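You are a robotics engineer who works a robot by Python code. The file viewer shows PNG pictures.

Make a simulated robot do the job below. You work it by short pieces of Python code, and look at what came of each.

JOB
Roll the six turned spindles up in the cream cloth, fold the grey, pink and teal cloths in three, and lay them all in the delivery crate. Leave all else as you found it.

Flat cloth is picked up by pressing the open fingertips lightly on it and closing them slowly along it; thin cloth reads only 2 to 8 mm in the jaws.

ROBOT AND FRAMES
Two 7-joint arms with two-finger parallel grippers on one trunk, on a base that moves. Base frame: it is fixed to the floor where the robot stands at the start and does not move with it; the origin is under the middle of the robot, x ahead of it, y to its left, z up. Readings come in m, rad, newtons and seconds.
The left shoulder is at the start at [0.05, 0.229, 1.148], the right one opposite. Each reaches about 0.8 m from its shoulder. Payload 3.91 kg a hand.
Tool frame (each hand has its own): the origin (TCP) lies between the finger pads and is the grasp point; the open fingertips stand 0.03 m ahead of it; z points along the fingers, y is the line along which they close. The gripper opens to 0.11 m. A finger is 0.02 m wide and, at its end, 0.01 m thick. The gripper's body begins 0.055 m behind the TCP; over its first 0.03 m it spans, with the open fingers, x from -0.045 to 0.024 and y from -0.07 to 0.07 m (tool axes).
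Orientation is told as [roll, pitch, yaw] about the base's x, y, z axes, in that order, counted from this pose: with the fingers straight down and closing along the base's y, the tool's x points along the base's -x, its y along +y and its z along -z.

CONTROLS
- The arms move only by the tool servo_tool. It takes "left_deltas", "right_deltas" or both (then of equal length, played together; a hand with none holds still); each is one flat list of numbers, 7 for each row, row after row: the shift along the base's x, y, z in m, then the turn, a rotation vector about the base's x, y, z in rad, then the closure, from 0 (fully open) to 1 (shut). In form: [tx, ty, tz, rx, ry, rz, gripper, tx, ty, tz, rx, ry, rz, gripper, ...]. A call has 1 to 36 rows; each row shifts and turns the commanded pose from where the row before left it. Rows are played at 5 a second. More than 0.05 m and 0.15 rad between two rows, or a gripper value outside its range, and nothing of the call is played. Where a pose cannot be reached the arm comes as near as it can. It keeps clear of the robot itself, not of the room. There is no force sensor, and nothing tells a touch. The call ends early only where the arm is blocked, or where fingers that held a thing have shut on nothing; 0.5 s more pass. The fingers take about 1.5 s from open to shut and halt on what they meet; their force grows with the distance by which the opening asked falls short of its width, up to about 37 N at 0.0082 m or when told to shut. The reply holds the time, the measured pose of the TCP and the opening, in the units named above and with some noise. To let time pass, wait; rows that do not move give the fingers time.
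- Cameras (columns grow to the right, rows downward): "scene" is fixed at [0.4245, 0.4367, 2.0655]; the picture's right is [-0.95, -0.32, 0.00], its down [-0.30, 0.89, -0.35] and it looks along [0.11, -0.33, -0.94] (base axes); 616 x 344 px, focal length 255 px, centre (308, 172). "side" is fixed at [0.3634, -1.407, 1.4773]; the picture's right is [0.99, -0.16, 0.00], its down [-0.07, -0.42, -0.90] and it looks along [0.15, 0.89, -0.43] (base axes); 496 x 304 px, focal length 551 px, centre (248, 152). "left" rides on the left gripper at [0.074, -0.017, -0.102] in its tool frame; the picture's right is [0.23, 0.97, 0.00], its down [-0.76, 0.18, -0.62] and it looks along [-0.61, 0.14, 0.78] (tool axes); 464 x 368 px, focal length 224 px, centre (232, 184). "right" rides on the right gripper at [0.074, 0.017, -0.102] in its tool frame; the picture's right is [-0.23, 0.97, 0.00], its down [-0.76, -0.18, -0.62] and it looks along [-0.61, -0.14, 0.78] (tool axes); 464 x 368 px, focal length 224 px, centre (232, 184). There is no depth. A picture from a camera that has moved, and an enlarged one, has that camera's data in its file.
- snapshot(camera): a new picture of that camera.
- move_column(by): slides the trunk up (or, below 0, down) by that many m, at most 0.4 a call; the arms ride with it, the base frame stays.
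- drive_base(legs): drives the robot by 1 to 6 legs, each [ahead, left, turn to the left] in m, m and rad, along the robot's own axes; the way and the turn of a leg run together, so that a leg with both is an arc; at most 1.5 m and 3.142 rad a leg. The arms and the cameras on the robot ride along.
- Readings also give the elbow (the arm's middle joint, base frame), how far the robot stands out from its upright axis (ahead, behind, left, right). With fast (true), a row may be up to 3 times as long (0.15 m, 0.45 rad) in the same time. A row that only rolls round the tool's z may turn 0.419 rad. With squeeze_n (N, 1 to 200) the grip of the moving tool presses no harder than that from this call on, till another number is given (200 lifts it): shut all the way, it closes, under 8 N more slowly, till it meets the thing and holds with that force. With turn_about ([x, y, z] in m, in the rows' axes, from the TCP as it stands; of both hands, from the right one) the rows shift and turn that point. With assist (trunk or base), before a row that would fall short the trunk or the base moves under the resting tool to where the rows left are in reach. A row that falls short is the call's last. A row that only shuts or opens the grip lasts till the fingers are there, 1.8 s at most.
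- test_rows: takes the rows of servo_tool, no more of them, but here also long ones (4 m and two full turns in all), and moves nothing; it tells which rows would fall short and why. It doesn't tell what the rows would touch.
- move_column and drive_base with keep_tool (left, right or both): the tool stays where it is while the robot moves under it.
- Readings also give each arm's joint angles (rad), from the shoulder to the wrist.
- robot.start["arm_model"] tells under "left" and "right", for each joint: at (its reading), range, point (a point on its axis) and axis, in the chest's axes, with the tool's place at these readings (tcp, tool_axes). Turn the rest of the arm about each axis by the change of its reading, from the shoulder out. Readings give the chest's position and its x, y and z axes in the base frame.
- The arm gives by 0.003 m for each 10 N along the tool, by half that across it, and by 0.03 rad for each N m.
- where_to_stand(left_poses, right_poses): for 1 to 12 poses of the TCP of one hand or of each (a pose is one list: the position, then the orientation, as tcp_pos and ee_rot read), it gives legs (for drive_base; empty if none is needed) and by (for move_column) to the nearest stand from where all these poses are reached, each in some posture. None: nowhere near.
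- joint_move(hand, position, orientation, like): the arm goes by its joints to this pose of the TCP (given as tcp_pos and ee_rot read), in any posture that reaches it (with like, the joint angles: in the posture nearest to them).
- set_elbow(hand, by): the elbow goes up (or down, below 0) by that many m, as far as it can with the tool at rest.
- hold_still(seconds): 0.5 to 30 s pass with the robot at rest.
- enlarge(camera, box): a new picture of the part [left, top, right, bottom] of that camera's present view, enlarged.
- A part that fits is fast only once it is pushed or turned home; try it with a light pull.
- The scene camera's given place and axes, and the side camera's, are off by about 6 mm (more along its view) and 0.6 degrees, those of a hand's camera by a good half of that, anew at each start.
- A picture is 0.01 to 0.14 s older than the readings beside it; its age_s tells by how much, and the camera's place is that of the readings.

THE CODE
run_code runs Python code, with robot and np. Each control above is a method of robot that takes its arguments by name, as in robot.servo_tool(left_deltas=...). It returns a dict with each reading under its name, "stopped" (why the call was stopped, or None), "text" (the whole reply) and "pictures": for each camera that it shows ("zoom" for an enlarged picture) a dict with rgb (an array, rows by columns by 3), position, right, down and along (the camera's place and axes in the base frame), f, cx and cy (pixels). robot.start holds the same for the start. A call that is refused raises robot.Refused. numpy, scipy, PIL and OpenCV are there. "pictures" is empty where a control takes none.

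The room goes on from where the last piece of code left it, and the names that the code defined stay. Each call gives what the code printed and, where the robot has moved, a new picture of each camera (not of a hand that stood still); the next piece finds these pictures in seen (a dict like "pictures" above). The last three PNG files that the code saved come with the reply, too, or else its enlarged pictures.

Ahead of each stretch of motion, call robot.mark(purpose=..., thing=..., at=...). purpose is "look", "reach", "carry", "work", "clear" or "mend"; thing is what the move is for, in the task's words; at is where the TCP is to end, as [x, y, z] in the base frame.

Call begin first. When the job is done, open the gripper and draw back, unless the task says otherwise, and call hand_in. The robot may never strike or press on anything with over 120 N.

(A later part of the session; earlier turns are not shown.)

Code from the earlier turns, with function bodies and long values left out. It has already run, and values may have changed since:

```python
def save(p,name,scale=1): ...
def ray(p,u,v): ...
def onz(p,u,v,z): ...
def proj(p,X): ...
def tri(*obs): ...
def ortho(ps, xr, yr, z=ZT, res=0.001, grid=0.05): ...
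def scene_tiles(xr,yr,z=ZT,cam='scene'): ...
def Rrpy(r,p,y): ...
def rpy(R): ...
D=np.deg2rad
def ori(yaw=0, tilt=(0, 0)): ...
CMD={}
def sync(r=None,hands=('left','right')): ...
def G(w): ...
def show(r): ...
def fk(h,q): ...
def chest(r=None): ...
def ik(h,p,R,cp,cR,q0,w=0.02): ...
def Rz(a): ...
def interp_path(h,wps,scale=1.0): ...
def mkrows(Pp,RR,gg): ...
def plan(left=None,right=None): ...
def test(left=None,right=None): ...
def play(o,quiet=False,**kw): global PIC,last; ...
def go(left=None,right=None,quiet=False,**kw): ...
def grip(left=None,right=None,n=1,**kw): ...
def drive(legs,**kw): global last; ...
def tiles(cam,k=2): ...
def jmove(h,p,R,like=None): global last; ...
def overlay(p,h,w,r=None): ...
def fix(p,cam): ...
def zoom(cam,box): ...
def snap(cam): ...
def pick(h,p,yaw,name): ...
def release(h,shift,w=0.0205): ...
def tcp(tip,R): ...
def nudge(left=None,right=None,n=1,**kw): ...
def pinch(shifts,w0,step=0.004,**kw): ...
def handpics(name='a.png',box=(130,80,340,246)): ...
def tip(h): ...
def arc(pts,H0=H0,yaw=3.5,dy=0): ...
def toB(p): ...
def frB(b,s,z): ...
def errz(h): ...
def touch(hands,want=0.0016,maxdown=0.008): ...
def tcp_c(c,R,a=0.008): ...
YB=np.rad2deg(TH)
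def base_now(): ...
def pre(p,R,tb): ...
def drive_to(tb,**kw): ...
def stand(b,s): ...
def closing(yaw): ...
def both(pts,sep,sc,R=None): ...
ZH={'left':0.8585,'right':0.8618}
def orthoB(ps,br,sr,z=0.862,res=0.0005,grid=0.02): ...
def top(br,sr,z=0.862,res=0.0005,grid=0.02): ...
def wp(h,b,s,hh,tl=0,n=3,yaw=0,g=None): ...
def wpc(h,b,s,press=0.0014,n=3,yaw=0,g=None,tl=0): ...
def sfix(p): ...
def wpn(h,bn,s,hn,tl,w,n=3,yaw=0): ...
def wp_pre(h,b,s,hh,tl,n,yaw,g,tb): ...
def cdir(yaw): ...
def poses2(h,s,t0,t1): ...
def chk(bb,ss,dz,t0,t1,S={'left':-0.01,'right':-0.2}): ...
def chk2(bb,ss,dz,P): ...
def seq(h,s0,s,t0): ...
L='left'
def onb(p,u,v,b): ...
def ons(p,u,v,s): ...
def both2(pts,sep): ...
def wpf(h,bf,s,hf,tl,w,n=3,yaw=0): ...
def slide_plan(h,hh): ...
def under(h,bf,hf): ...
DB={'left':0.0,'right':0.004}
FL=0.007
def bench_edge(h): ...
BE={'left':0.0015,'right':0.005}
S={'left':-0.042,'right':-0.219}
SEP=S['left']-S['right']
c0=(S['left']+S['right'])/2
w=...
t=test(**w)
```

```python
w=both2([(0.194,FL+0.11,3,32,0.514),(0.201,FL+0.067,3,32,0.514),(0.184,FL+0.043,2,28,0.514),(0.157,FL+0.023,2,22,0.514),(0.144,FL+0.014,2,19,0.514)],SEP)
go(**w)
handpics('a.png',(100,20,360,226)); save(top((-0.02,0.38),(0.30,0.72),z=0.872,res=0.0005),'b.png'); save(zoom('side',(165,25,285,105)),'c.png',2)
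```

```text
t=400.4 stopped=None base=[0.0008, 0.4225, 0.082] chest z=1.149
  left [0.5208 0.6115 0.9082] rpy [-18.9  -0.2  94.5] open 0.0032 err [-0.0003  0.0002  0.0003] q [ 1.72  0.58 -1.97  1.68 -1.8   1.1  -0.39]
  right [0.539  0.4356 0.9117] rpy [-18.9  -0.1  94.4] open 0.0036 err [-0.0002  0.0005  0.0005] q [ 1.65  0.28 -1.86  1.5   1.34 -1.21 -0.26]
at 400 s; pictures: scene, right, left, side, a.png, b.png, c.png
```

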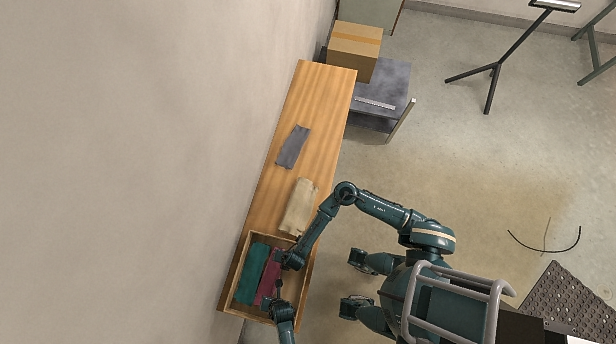

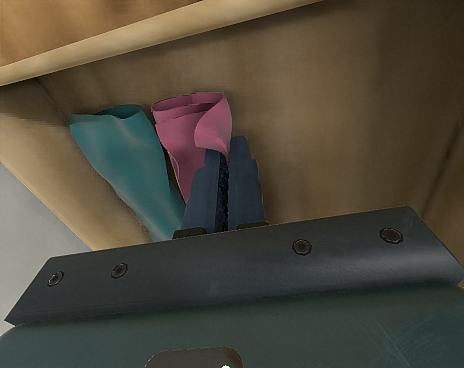

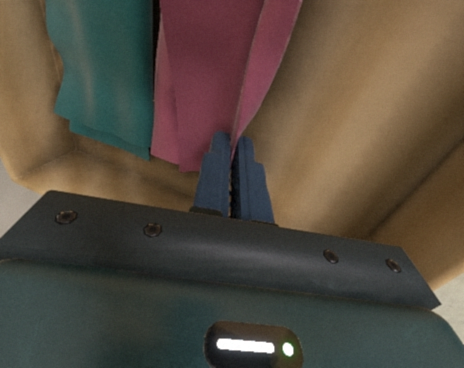

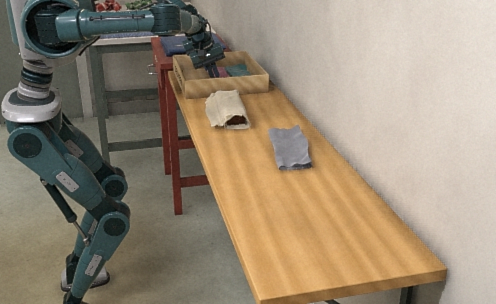

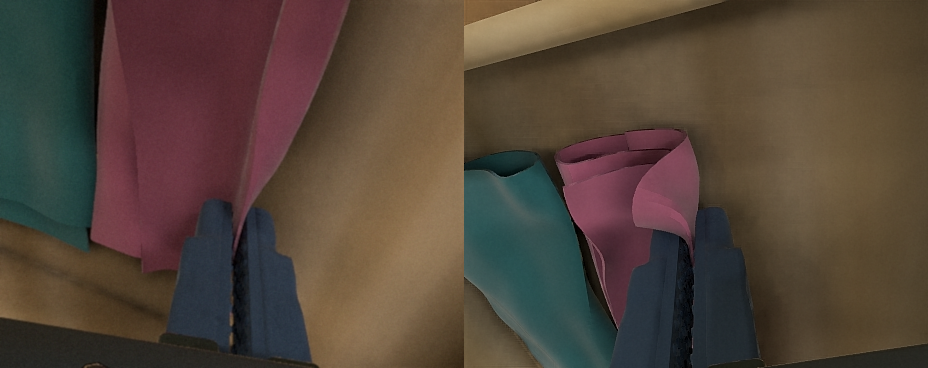

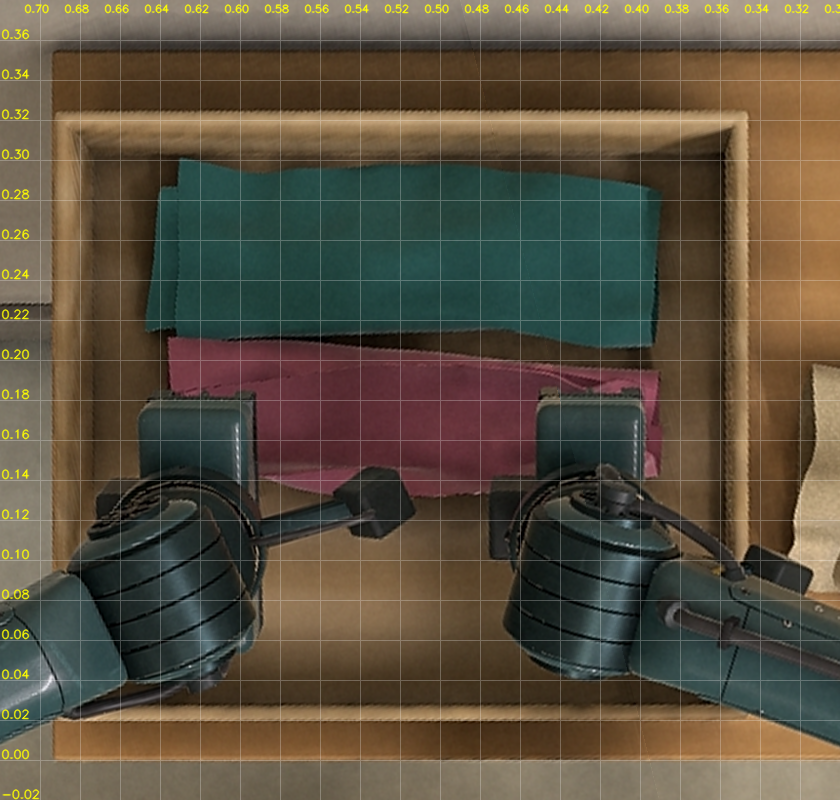

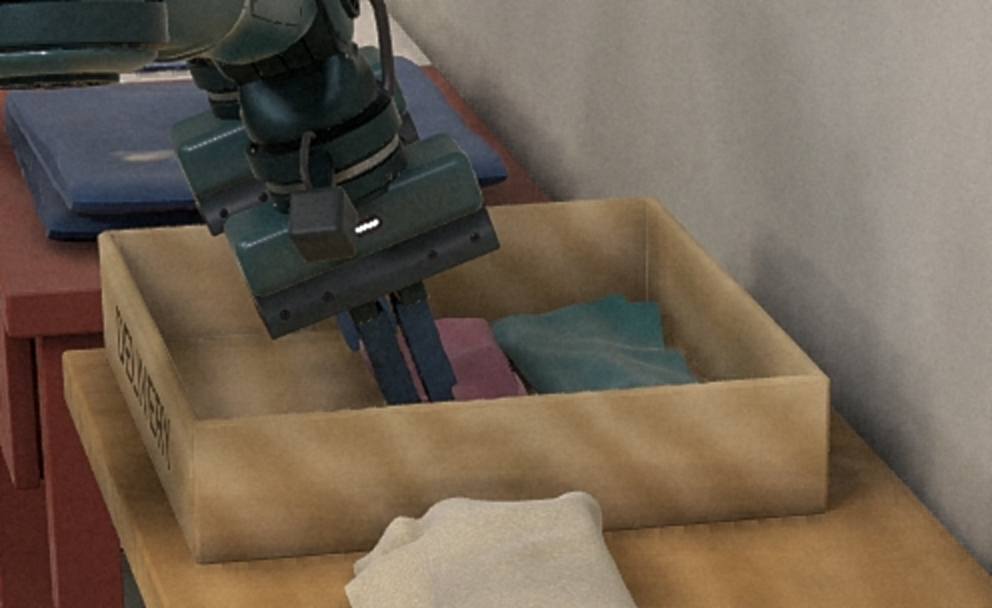

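```python
w={}
for h,db in (('left',0.0),('right',0.009)):
    t=toB(tip(h)); s=t[1]; b=t[0]+db
    w[h]=[wp(h,b,s,FL+0.013,18,2,0,1.0),wpn(h,b-0.034,s,FL+0.012,9,0.036,4),wpn(h,b-0.052,s,FL+0.012,8,0.036,2),wpn(h,b-0.054,s,FL+0.05,8,0.036,2),wp(h,0.16+DB[h],s-0.005,0.115,10,3,0,G(0.036))]
robot.mark(purpose='clear',thing='pink cloth',at=list(map(float,w['left'][-1]['p'])))
t=test(**w)
if 'every row' in t['text']:
    go(**w)
    handpics('a.png',(60,0,360,238)); save(top((-0.02,0.38),(0.30,0.72),z=0.872,res=0.0005),'b.png'); save(zoom('side',(165,25,285,105)),'c.png',2)
```

```text
13 rows: every row is in reach
t=403.5 stopped=None base=[0.0008, 0.4226, 0.082] chest z=1.149
  left [0.5418 0.6082 1.0035] rpy [-10.1   0.2  94.5] open 0.0356 err [-0.0002  0.0003  0.0005] q [ 1.84  0.5  -1.85  1.45 -1.45  1.35 -0.66]
  right [0.5603 0.4319 1.0063] rpy [-9.8  0.  94.5] open 0.0356 err [ 0.0002  0.0001 -0.    ] q [ 1.75  0.23 -1.71  1.26  1.62 -1.44 -0.54]
at 404 s; pictures: scene, right, left, side, a.png, b.png, c.png
```

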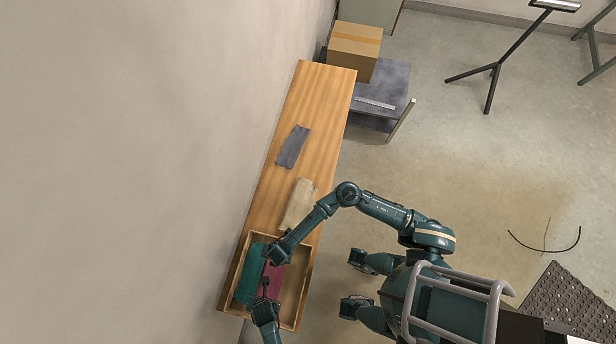

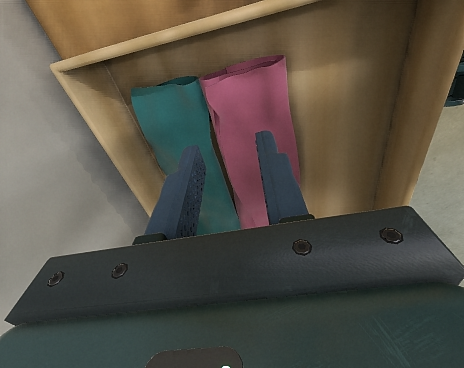

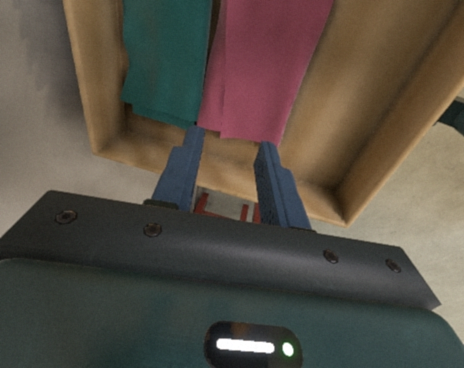

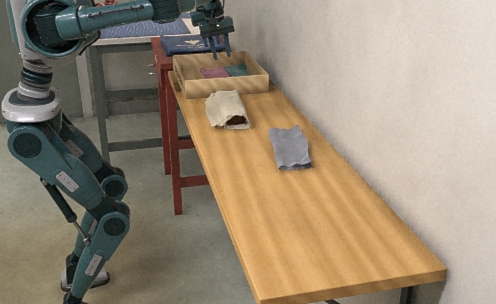

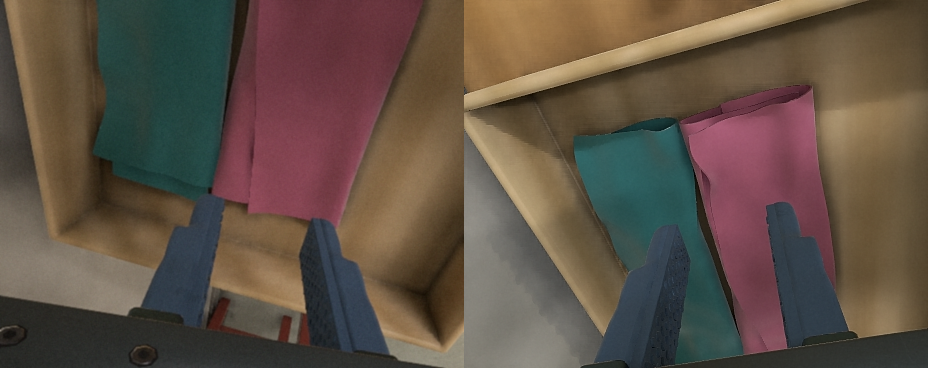

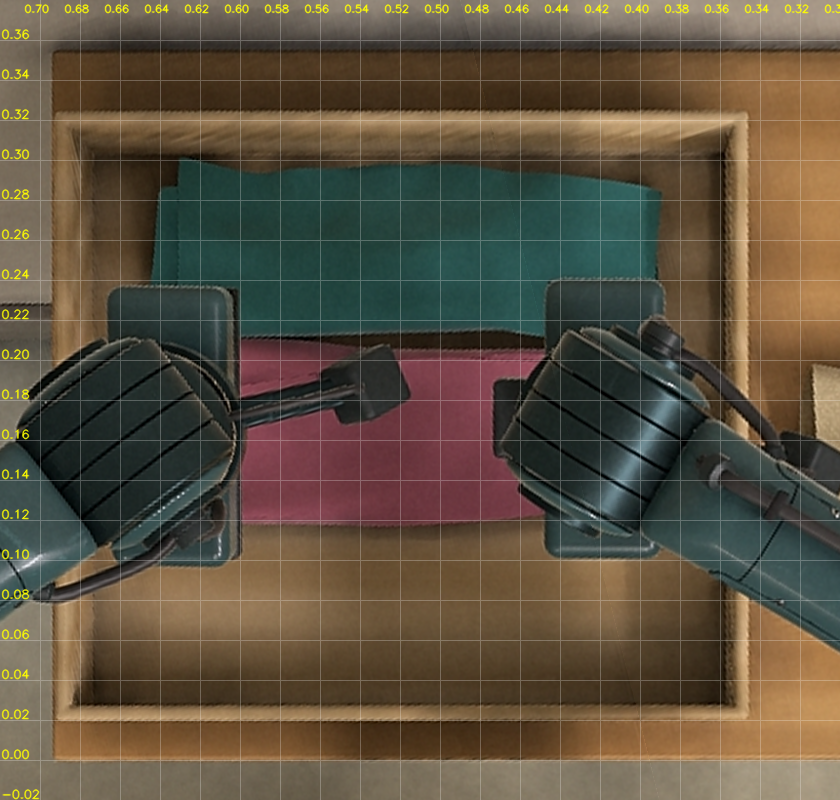

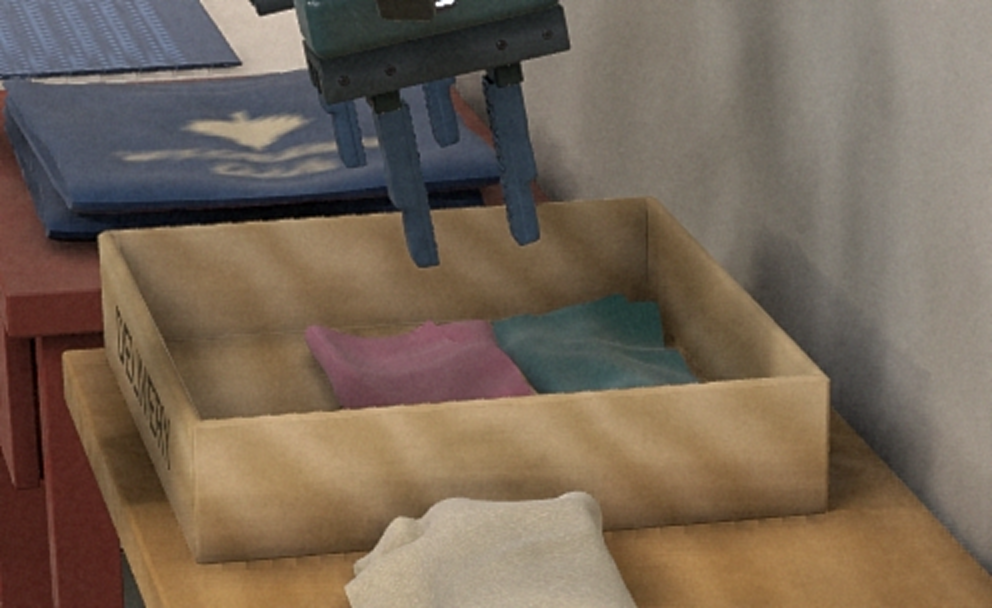

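```python
save(zoom('right',(185,35,305,115)),'a.png',2); save(zoom('left',(170,80,310,170)),'b.png',2)
```

```text
at 404 s; pictures: a.png, b.png
```

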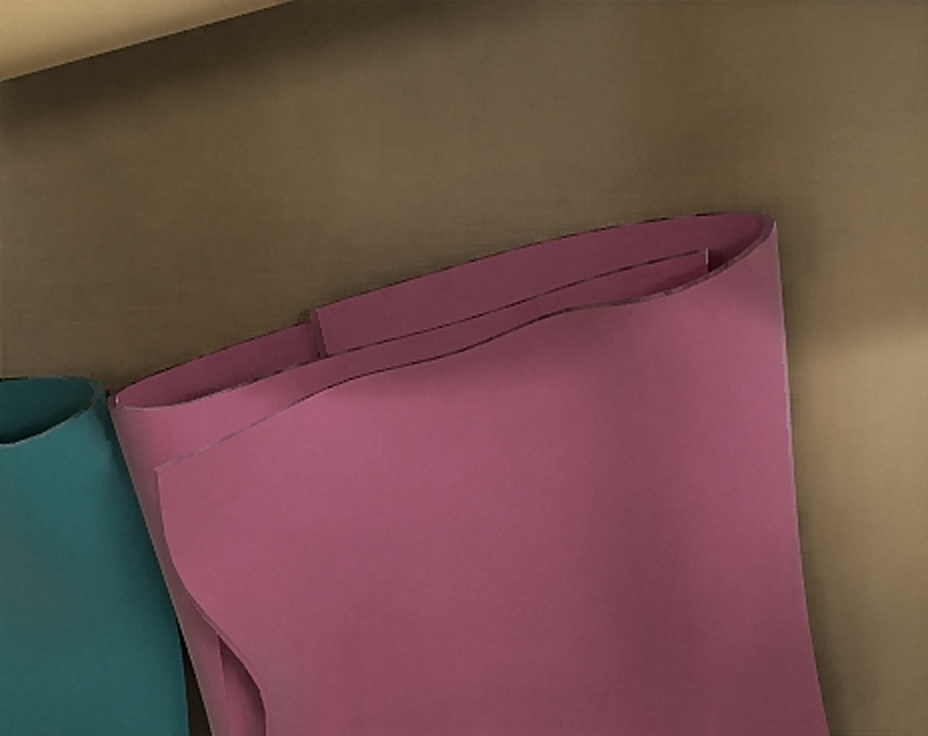

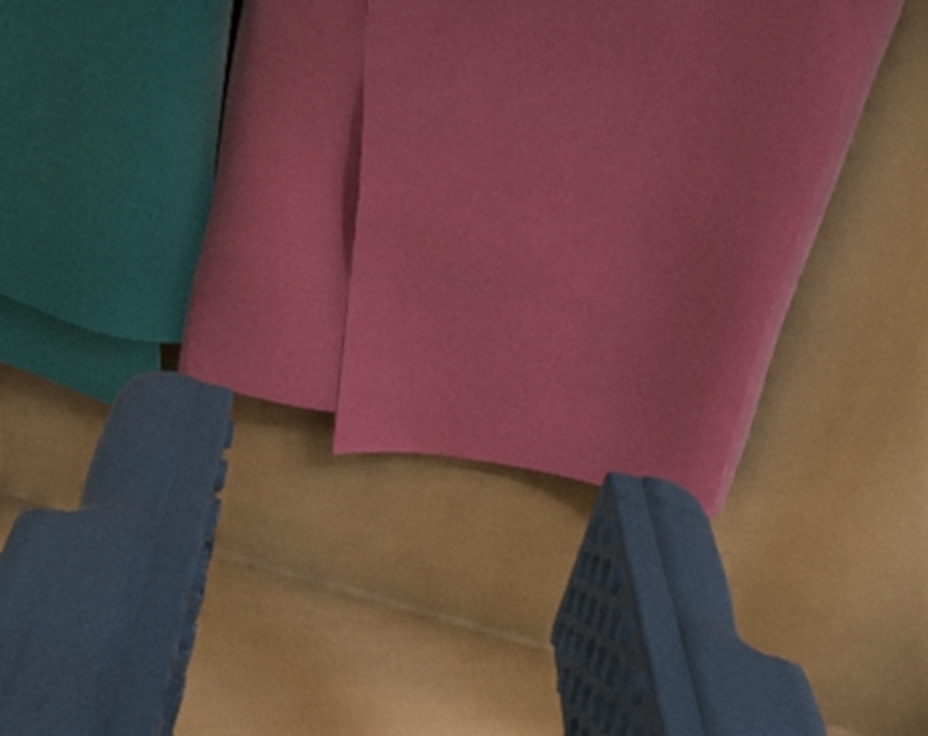

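```python
robot.mark(purpose='reach',thing='grey cloth',at=list(map(float,wp(L,0.25,-0.027,0.005,13)['p'])))
r=drive_to(stand(-0.41,-0.17))
for h in ('left','right'): print(h,toB(tip(h)))
save(np.hstack([orthoB(tiles('left'),(0.16,0.33),(-0.12,0.04),z=ZH['left']+0.008,res=0.0003,grid=0.02),orthoB(tiles('right'),(0.16,0.33),(-0.28,-0.12),z=ZH['right']+0.008,res=0.0003,grid=0.02)]),'c.png')
save(zoom('side',(262,140,322,180)),'b.png',2)
uv=proj(snap('scene'),[frB(0.26,0.0,0.865)])[0]; save(zoom('scene',(uv[0]-22,uv[1]-12,uv[0]+22,uv[1]+12)),'a.png',1.5)
```

```text
t=409.3 stopped=None base=[0.0381, -0.2038, 0.081] chest z=1.149
  left [ 0.5832 -0.0197  1.0034] rpy [-10.1   0.2  94.2] open 0.0356 err [0. 0. 0.] q [ 1.84  0.5  -1.85  1.45 -1.46  1.35 -0.66]
  right [ 0.6005 -0.1965  1.006 ] rpy [-9.8  0.  94.1] open 0.0356 err [0. 0. 0.] q [ 1.75  0.24 -1.71  1.26  1.62 -1.44 -0.54]
left [ 0.1512 -0.0315  0.9739]
right [ 0.1543 -0.2091  0.9764]
at 409 s; pictures: scene, right, left, side, c.png, b.png, a.png
```

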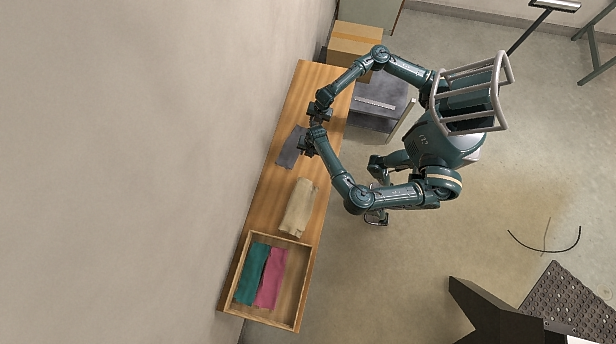

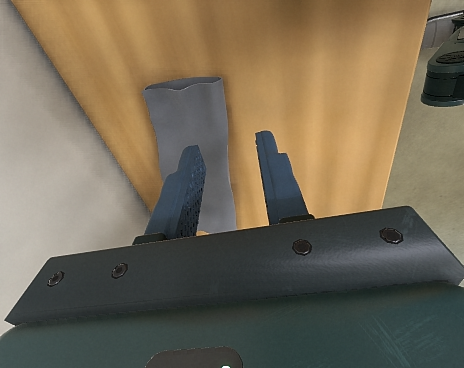

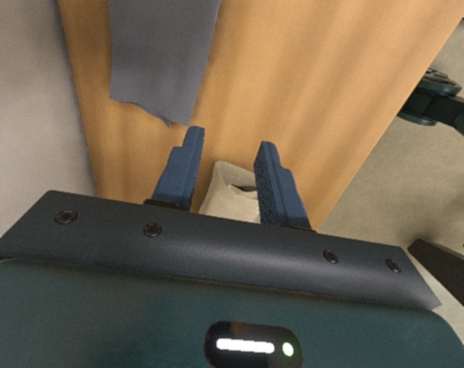

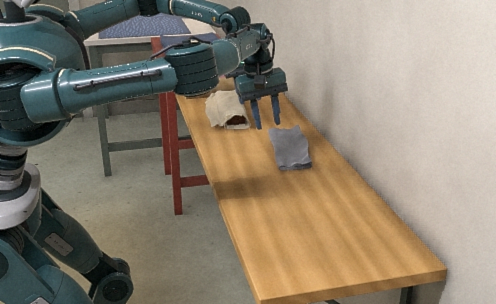

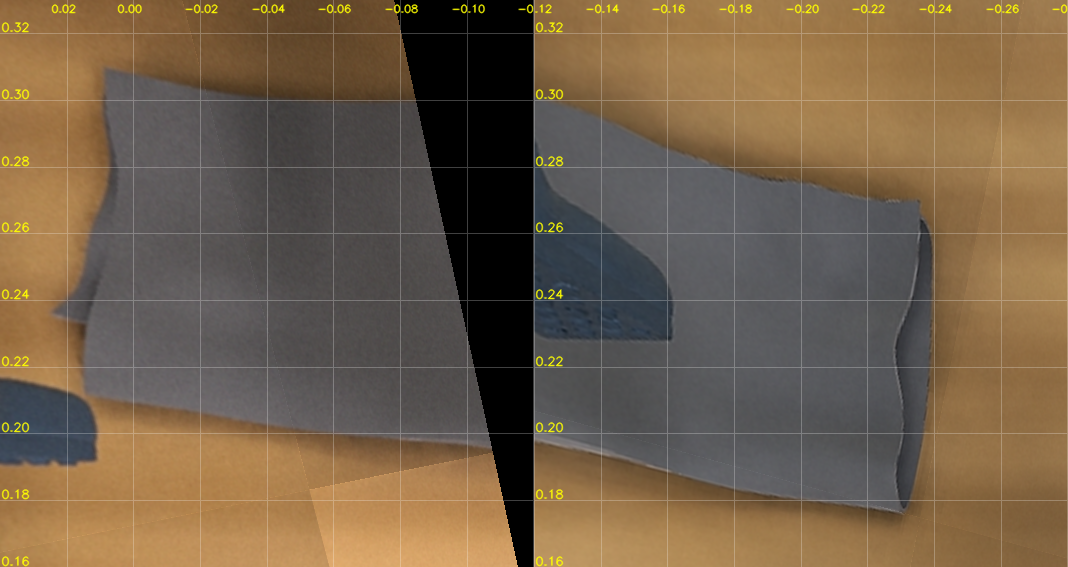

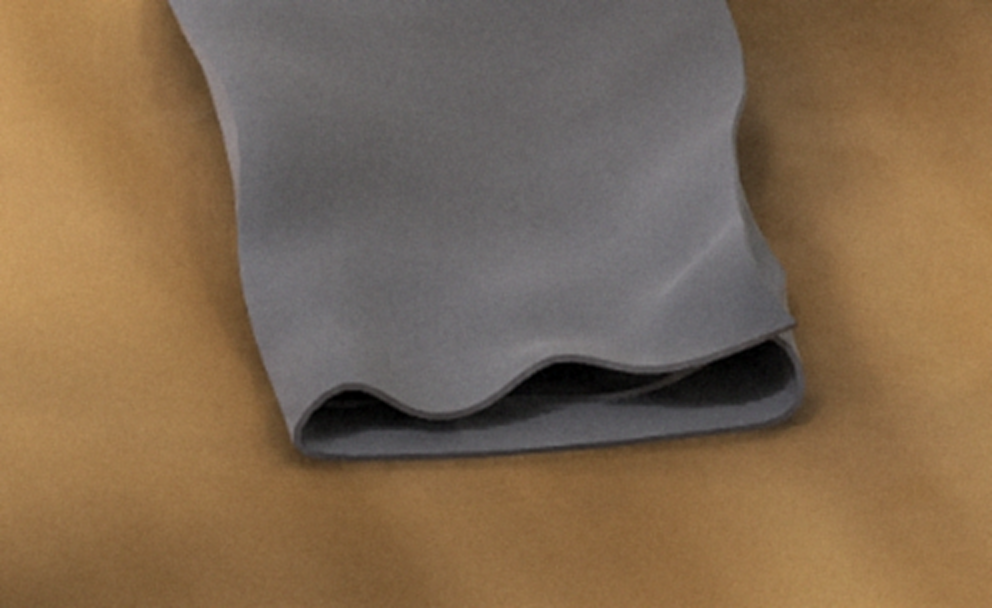

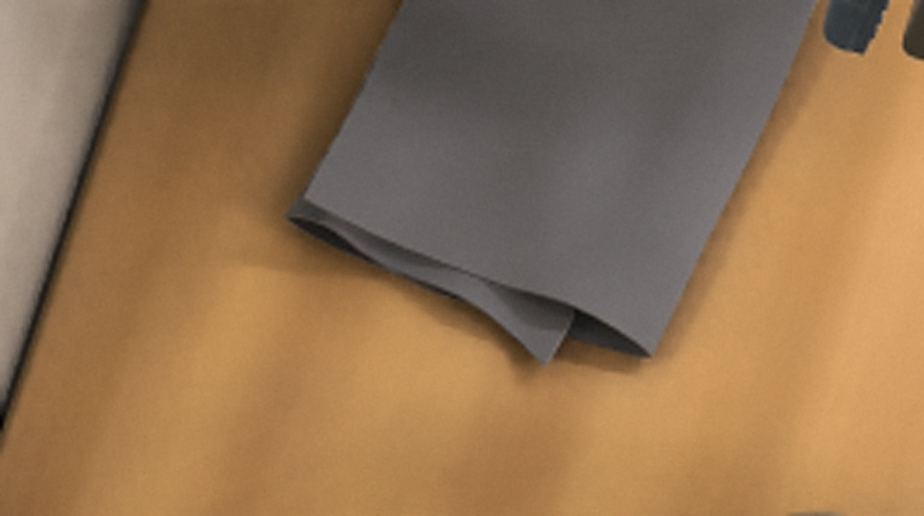

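```python
def wpy(h,b,s,hh,tl,n,yaw,g):
    R=ori(90+YB+yaw,(tl*np.cos(D(yaw)),tl*np.sin(D(yaw)))); return dict(p=tcp(frB(b,s,ZH[h]+hh),R),R=R,n=n,g=g)
YT=-9.0
T={'left':(0.2514,-0.029),'right':(0.2265,-0.204)}
w={}
for h,hh in (('left',0.0072),('right',0.0088)):
    b,s=T[h]
    w[h]=[wpy(h,b-0.008,s,0.042,13,5,YT,G(0.036)),wpy(h,b,s,hh,13,4,YT,G(0.036))]
t=test(**w)
if 'every row' in t['text']:
    go(**w)
    touch(['left','right'],want=0.0014,maxdown=0.005)
    handpics('a.png',(100,40,360,246)); save(zoom('side',(230,110,340,185)),'b.png',2)
```

```text
9 rows: every row is in reach
t=412.3 stopped=None base=[0.038, -0.2035, 0.081] chest z=1.149
  left [ 0.6809 -0.0086  0.8947] rpy [-12.9   0.3  85.7] open 0.0356 err [-0.0005 -0.0002 -0.0002] q [ 1.56  0.26 -1.83  0.84 -1.49  1.15 -1.13]
  right [ 0.6702 -0.1845  0.9015] rpy [-13.    0.1  85.8] open 0.0356 err [-0.0003  0.0003  0.0017] q [ 1.53  0.02 -1.76  0.79  1.48 -1.28 -0.61]
left give 0.0015 lowest tip z 0.8651 at [ 0.6881 -0.0091]
right give 0.0018 lowest tip z 0.8724 at [ 0.6769 -0.185 ]
at 413 s; pictures: scene, right, left, side, a.png, b.png
```

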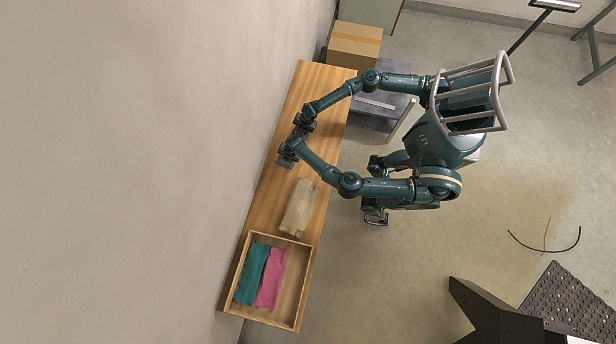

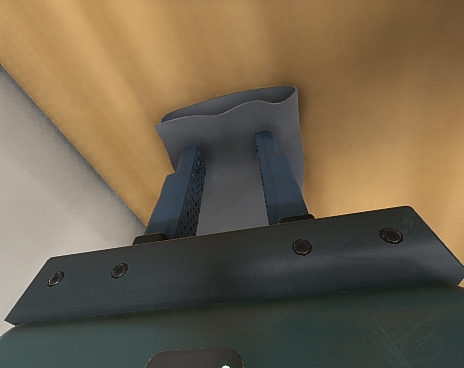

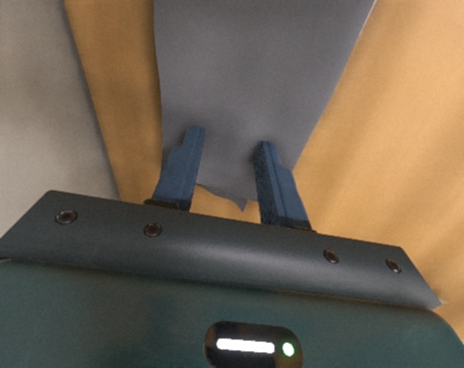

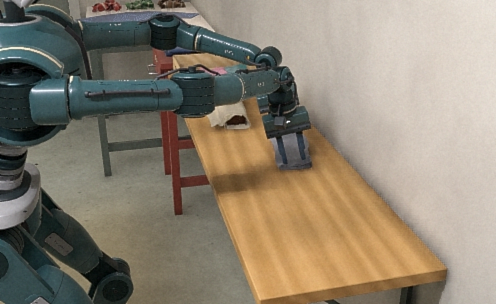

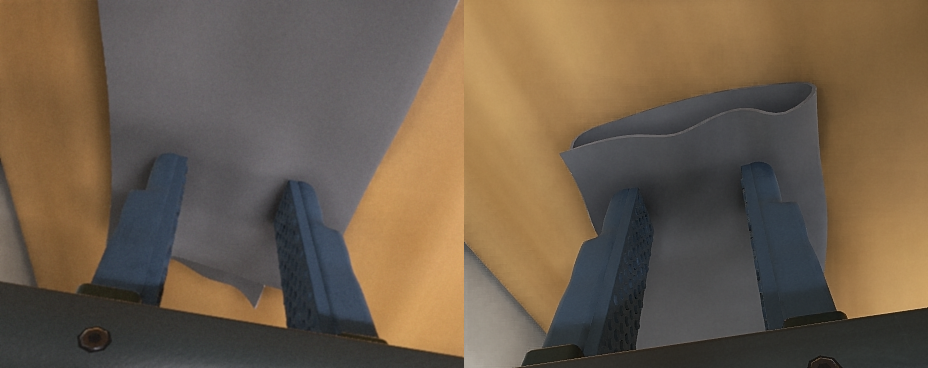

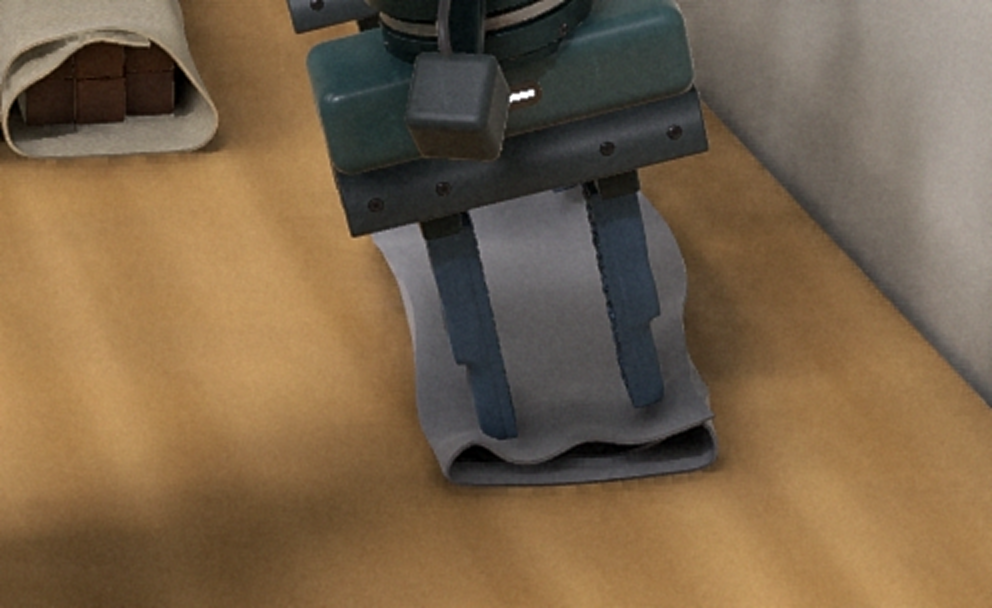

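```python
S={'left':-0.052,'right':-0.2305}; HH={'left':0.0014,'right':0.0034}
robot.mark(purpose='carry',thing='grey cloth',at=list(map(float,wp(L,0.01,S[L],0.002)['p'])))
w={}
for h in S:
    t=toB(tip(h))
    w[h]=[wpy(h,(t[0]+0.11+DB[h])/2,(t[1]+S[h])/2-0.005,(t[2]-ZH[h]+HH[h])/2,6.5,4,YT/2,G(0.036)),wpy(h,0.11+DB[h],S[h],HH[h],0,4,0,G(0.036))]
t=test(**w)
if 'every row' in t['text']:
    go(**w)
    save(np.hstack([orthoB(tiles('left'),(-0.02,0.18),(-0.14,0.02),z=ZH['left']+0.003,res=0.0003,grid=0.02),orthoB(tiles('right'),(-0.02,0.18),(-0.31,-0.15),z=ZH['right']+0.003,res=0.0003,grid=0.02)]),'c.png')
    save(zoom('side',(200,120,310,200)),'b.png',2)
```

```text
8 rows: every row is in reach
t=414.8 stopped=None base=[0.0381, -0.2035, 0.081] chest z=1.149
  left [ 0.5487 -0.0436  0.8905] rpy [-0.1  0.  94.5] open 0.0353 err [-0.0003 -0.0005  0.0006] q [ 1.65  0.44 -1.91  1.43 -1.46  1.28 -0.61]
  right [ 0.5673 -0.2197  0.8963] rpy [ 0.   0.1 94.4] open 0.0356 err [0.0001 0.001  0.0011] q [ 1.57  0.29 -1.78  1.31  1.62 -1.37 -0.55]
at 415 s; pictures: scene, right, left, side, c.png, b.png
```

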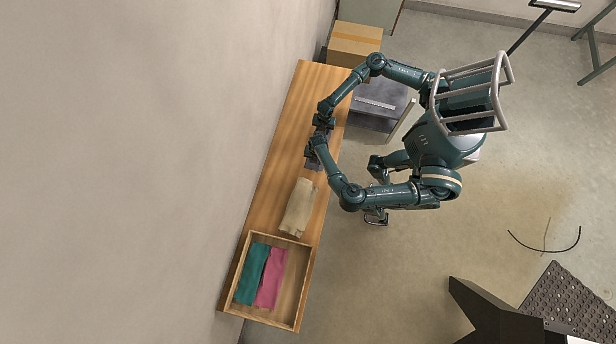

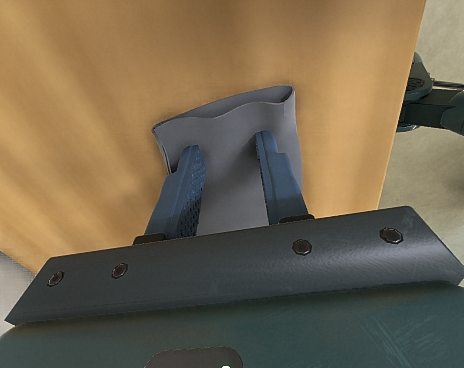

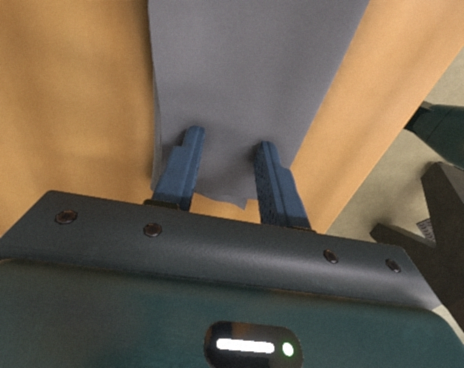

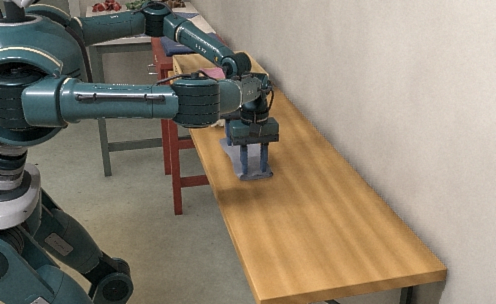

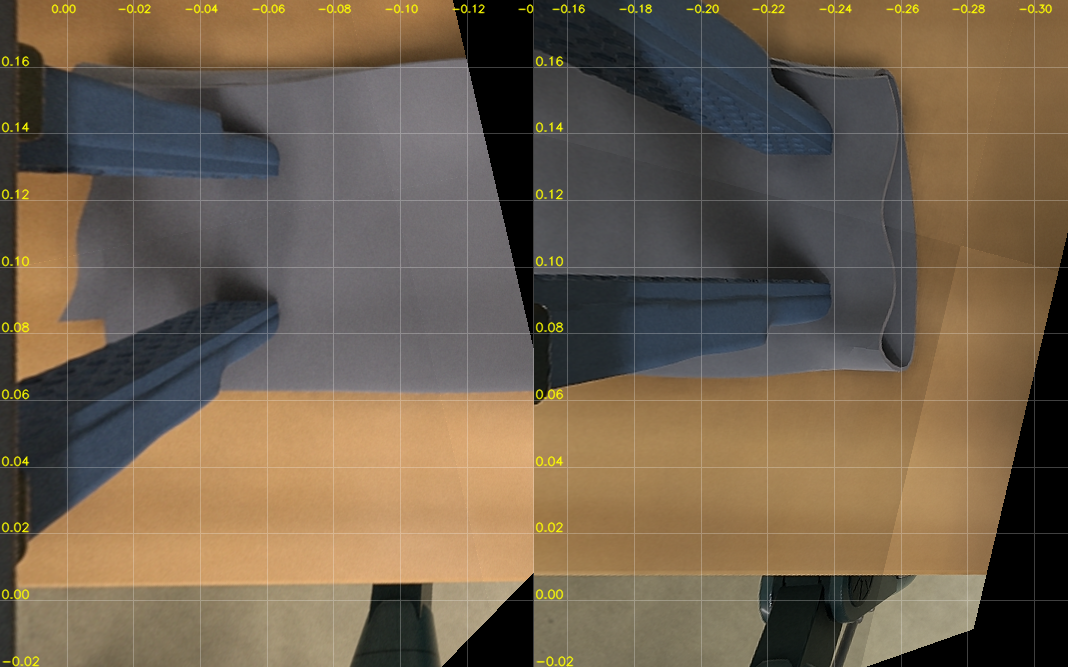

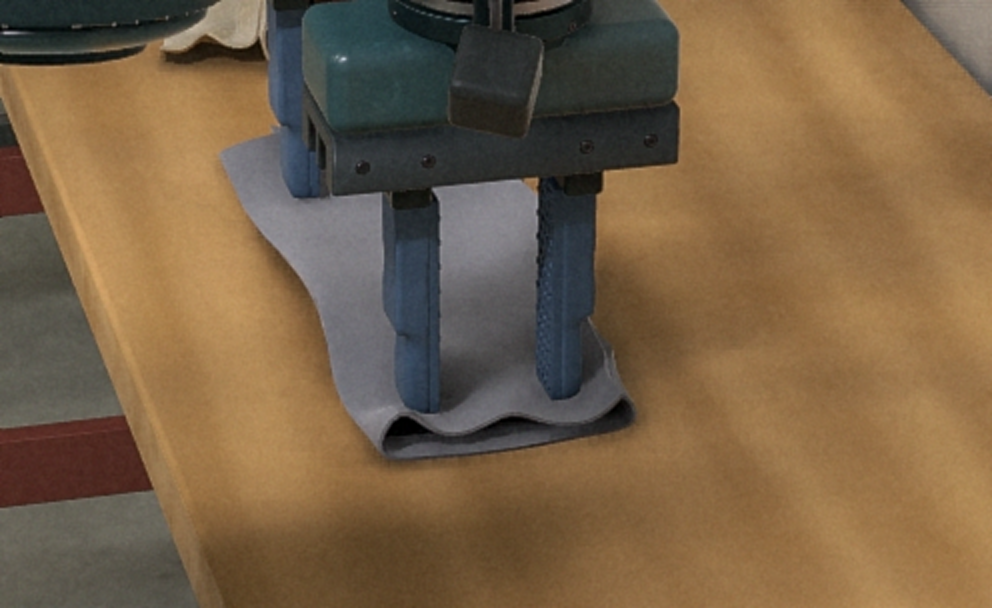

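```python
BE={'left':0.003,'right':0.0055}; NOSE={'left':0.0475,'right':0.046}; OVS={'left':0.038,'right':0.034}; HH={'left':0.0007,'right':0.0030}
def under2(h,bf,hf,ov):
    be=BE[h]; s=S[h]
    return [wpf(h,bf,s,hf,2,bf-be+ov+0.009,4),wpf(h,bf,s,hf,22,(bf-be+ov+0.008)/np.cos(D(22)),3),wpf(h,bf,s,hf,40,(bf-be+0.022)/np.cos(D(40)),4)]
w={}
for h in S:
    bc=BE[h]+NOSE[h]-OVS[h]
    w[h]=[wp(h,bc,S[h],HH[h],0,7,0,CMD[h]['g'])]+under2(h,bc+0.018,HH[h]+0.0004,OVS[h])
t=test(**w)
if 'every row' in t['text']:
    go(**w)
    handpics('a.png',(100,40,360,246)); save(zoom('side',(160,125,280,210)),'b.png',2)
```

```text
18 rows: every row is in reach
t=419.3 stopped=None base=[0.038, -0.2035, 0.081] chest z=1.150
  left [ 0.4262 -0.0531  0.8623] rpy [-40.5   0.2  94.7] open 0.0637 err [ 0.0004 -0.0002  0.0005] q [ 1.58  0.57 -2.17  2.29 -2.68  1.39  0.46]
  right [ 0.4441 -0.2299  0.8661] rpy [-40.2  -0.1  94.6] open 0.0677 err [ 0.0003  0.0006 -0.0003] q [ 1.54  0.38 -2.07  2.18  0.57 -1.46  0.48]
at 419 s; pictures: scene, right, left, side, a.png, b.png
```

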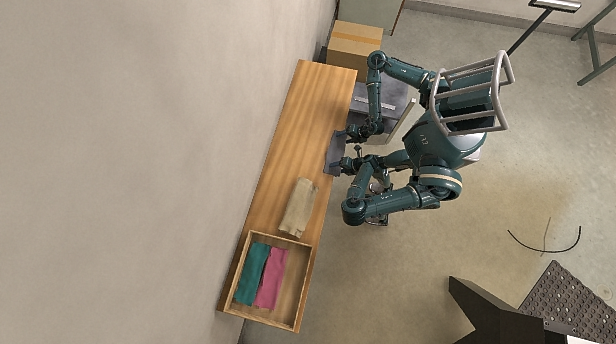

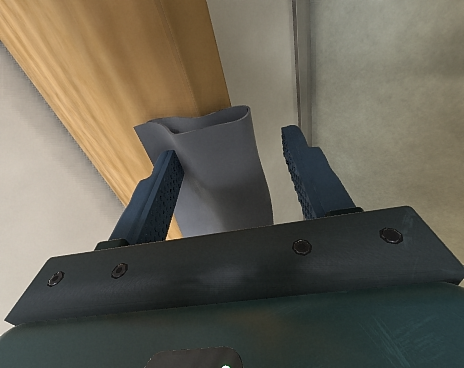

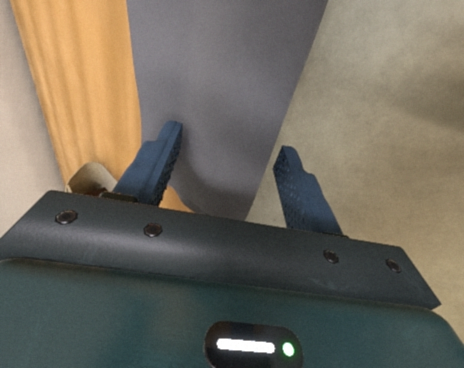

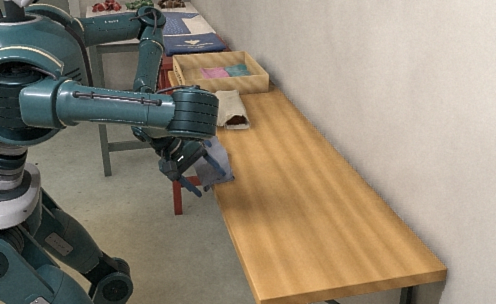

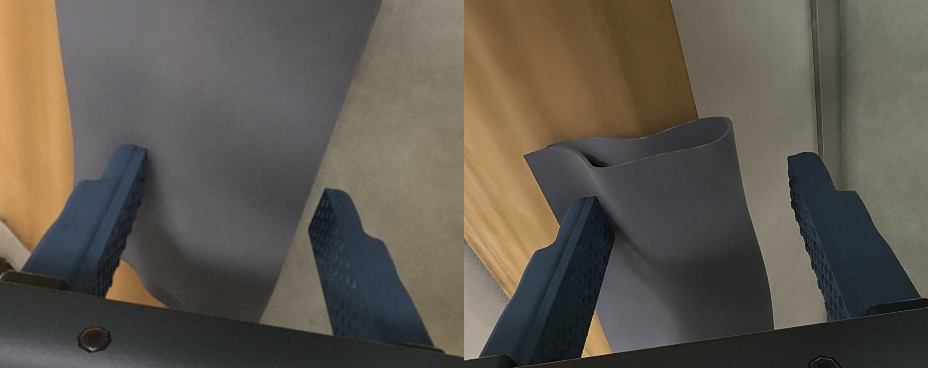

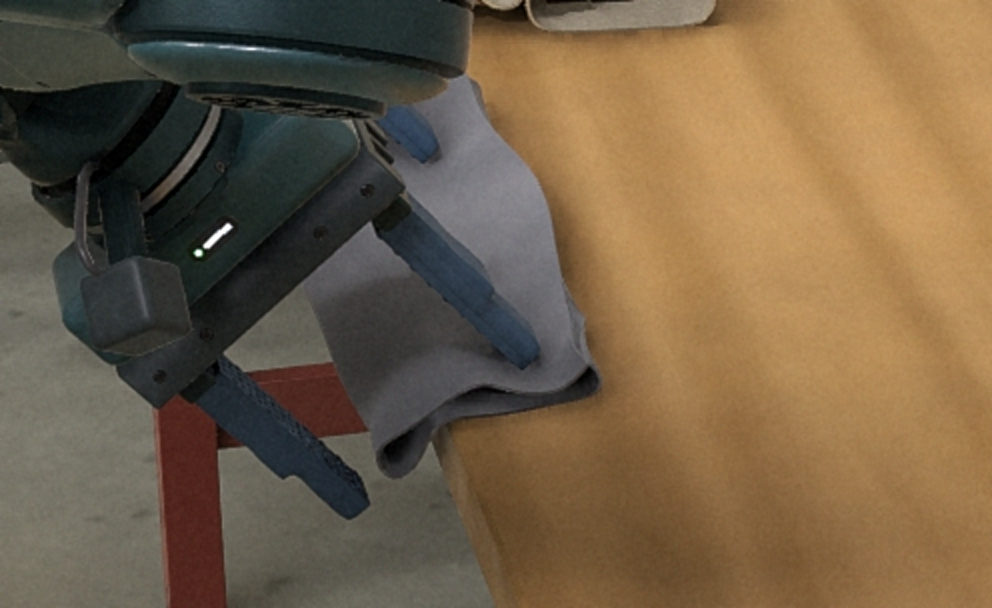

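```python
w={}
for h,w0 in (('left',0.054),('right',0.053)):
    be=BE[h]; s=S[h]; bf=be+NOSE[h]-OVS[h]+0.018
    w[h]=[wpf(h,bf,s,HH[h]+0.0006,44,w0,2),wpn(h,be-0.016,s,-0.022,44,0.05,2),wpn(h,be-0.017,s,-0.008,43,0.042,2),wpn(h,be-0.011,s,0.004,42,0.032,2),wpn(h,be-0.003,s,0.008,41,0.02,2),wpn(h,be-0.003,s,0.008,41,0.003,3)]
t=test(**w)
if 'every row' in t['text']:
    go(**w,quiet=True); grip(left=1.0,right=1.0)
    handpics('a.png',(130,60,330,220)); save(zoom('side',(170,125,270,205)),'b.png',2)
    save(top((-0.06,0.10),(-0.30,0.04),z=0.868,res=0.0004),'c.png')
```

```text
13 rows: every row is in reach
t=423.4 stopped=None base=[0.038, -0.2035, 0.081] chest z=1.149
  left [ 0.4216 -0.0537  0.8898] rpy [-41.2   0.   94.5] open 0.0029 err [ 0.0008 -0.0004 -0.0003] q [ 1.65  0.59 -2.14  2.36 -2.62  1.42  0.45]
  right [ 0.4382 -0.2307  0.894 ] rpy [-41.5   0.1  94.6] open 0.0032 err [0.0007 0.0003 0.0006] q [ 1.6   0.38 -2.03  2.25  0.62 -1.52  0.49]
at 423 s; pictures: scene, right, left, side, a.png, b.png, c.png
```

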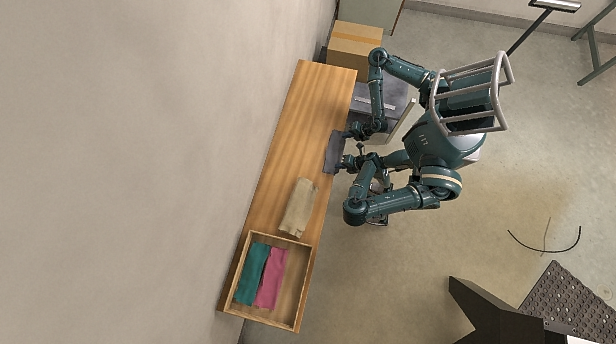

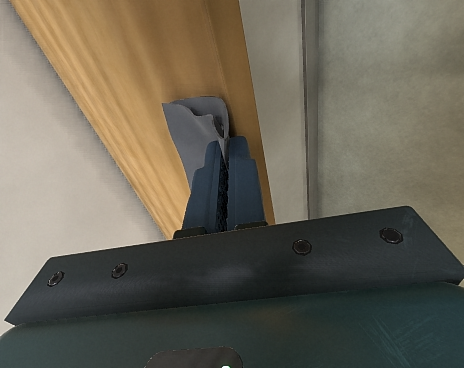

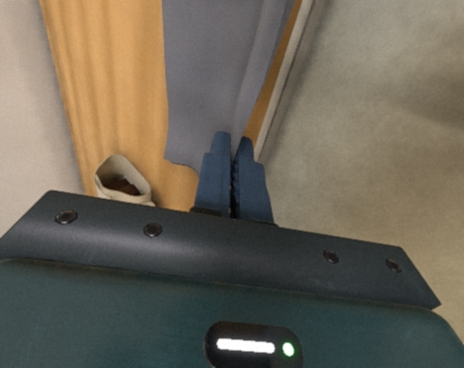

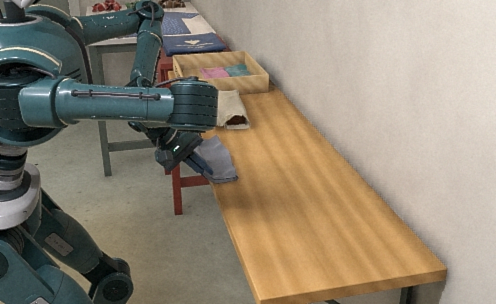

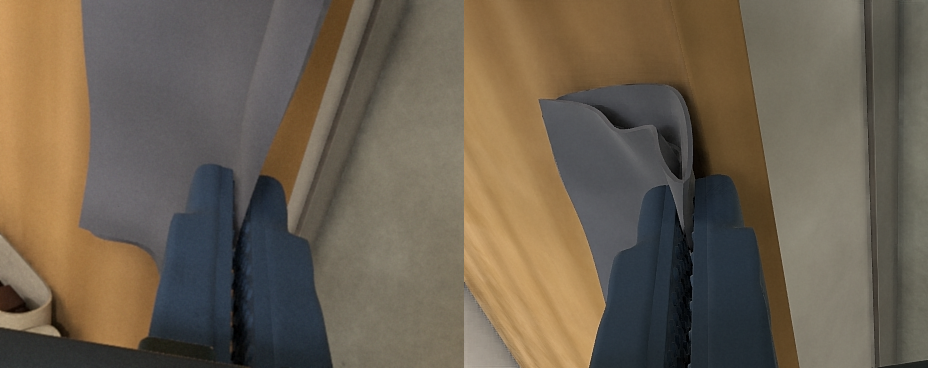

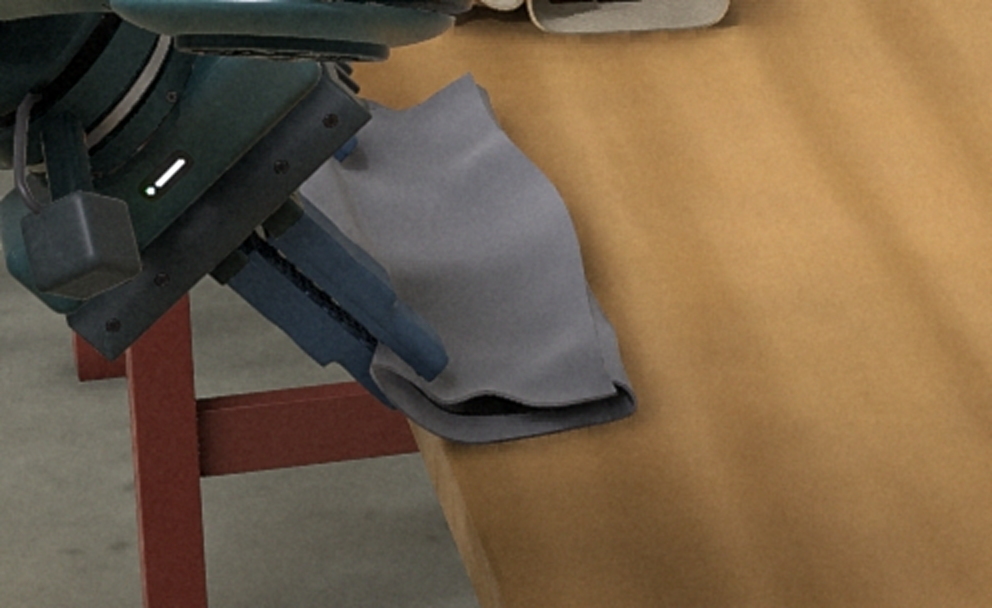

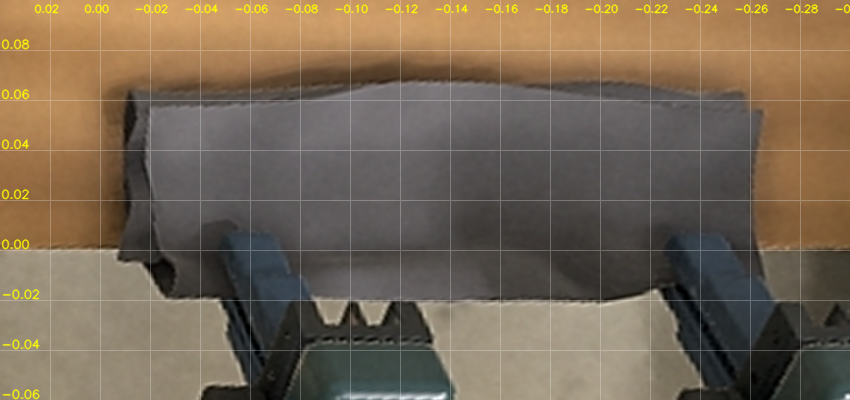

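```python
SEP=S['left']-S['right']; c0=(S['left']+S['right'])/2
DB={'left':0.0,'right':0.003}
w=both2([(0.010,0.035,3,40,c0),(0.055,0.09,5,38,c0+0.005)],SEP)
robot.mark(purpose='carry',thing='grey cloth',at=list(map(float,wp(L,0.232,0.517+SEP/2,0.035,35)['p'])))
go(**w)
uv=proj(snap('scene'),[frB(0.06,-0.03,0.93)])[0]; save(zoom('scene',(uv[0]-25,uv[1]-14,uv[0]+25,uv[1]+14)),'c.png',1.5)
handpics('a.png',(130,20,330,200)); save(zoom('side',(180,90,290,190)),'b.png',2)
```

```text
t=425.2 stopped=None base=[0.038, -0.2035, 0.081] chest z=1.149
  left [ 0.4759 -0.0442  0.971 ] rpy [-38.1  -0.2  94.5] open 0.0029 err [ 0.0005 -0.0003 -0.0011] q [ 1.87  0.66 -1.99  2.24 -2.22  1.29  0.17]
  right [ 0.4923 -0.2208  0.9755] rpy [-38.2   0.   94.5] open 0.0032 err [-0.0002  0.0008  0.0001] q [ 1.78  0.44 -1.86  2.12  0.96 -1.41  0.22]
at 426 s; pictures: scene, right, left, side, c.png, a.png, b.png
```

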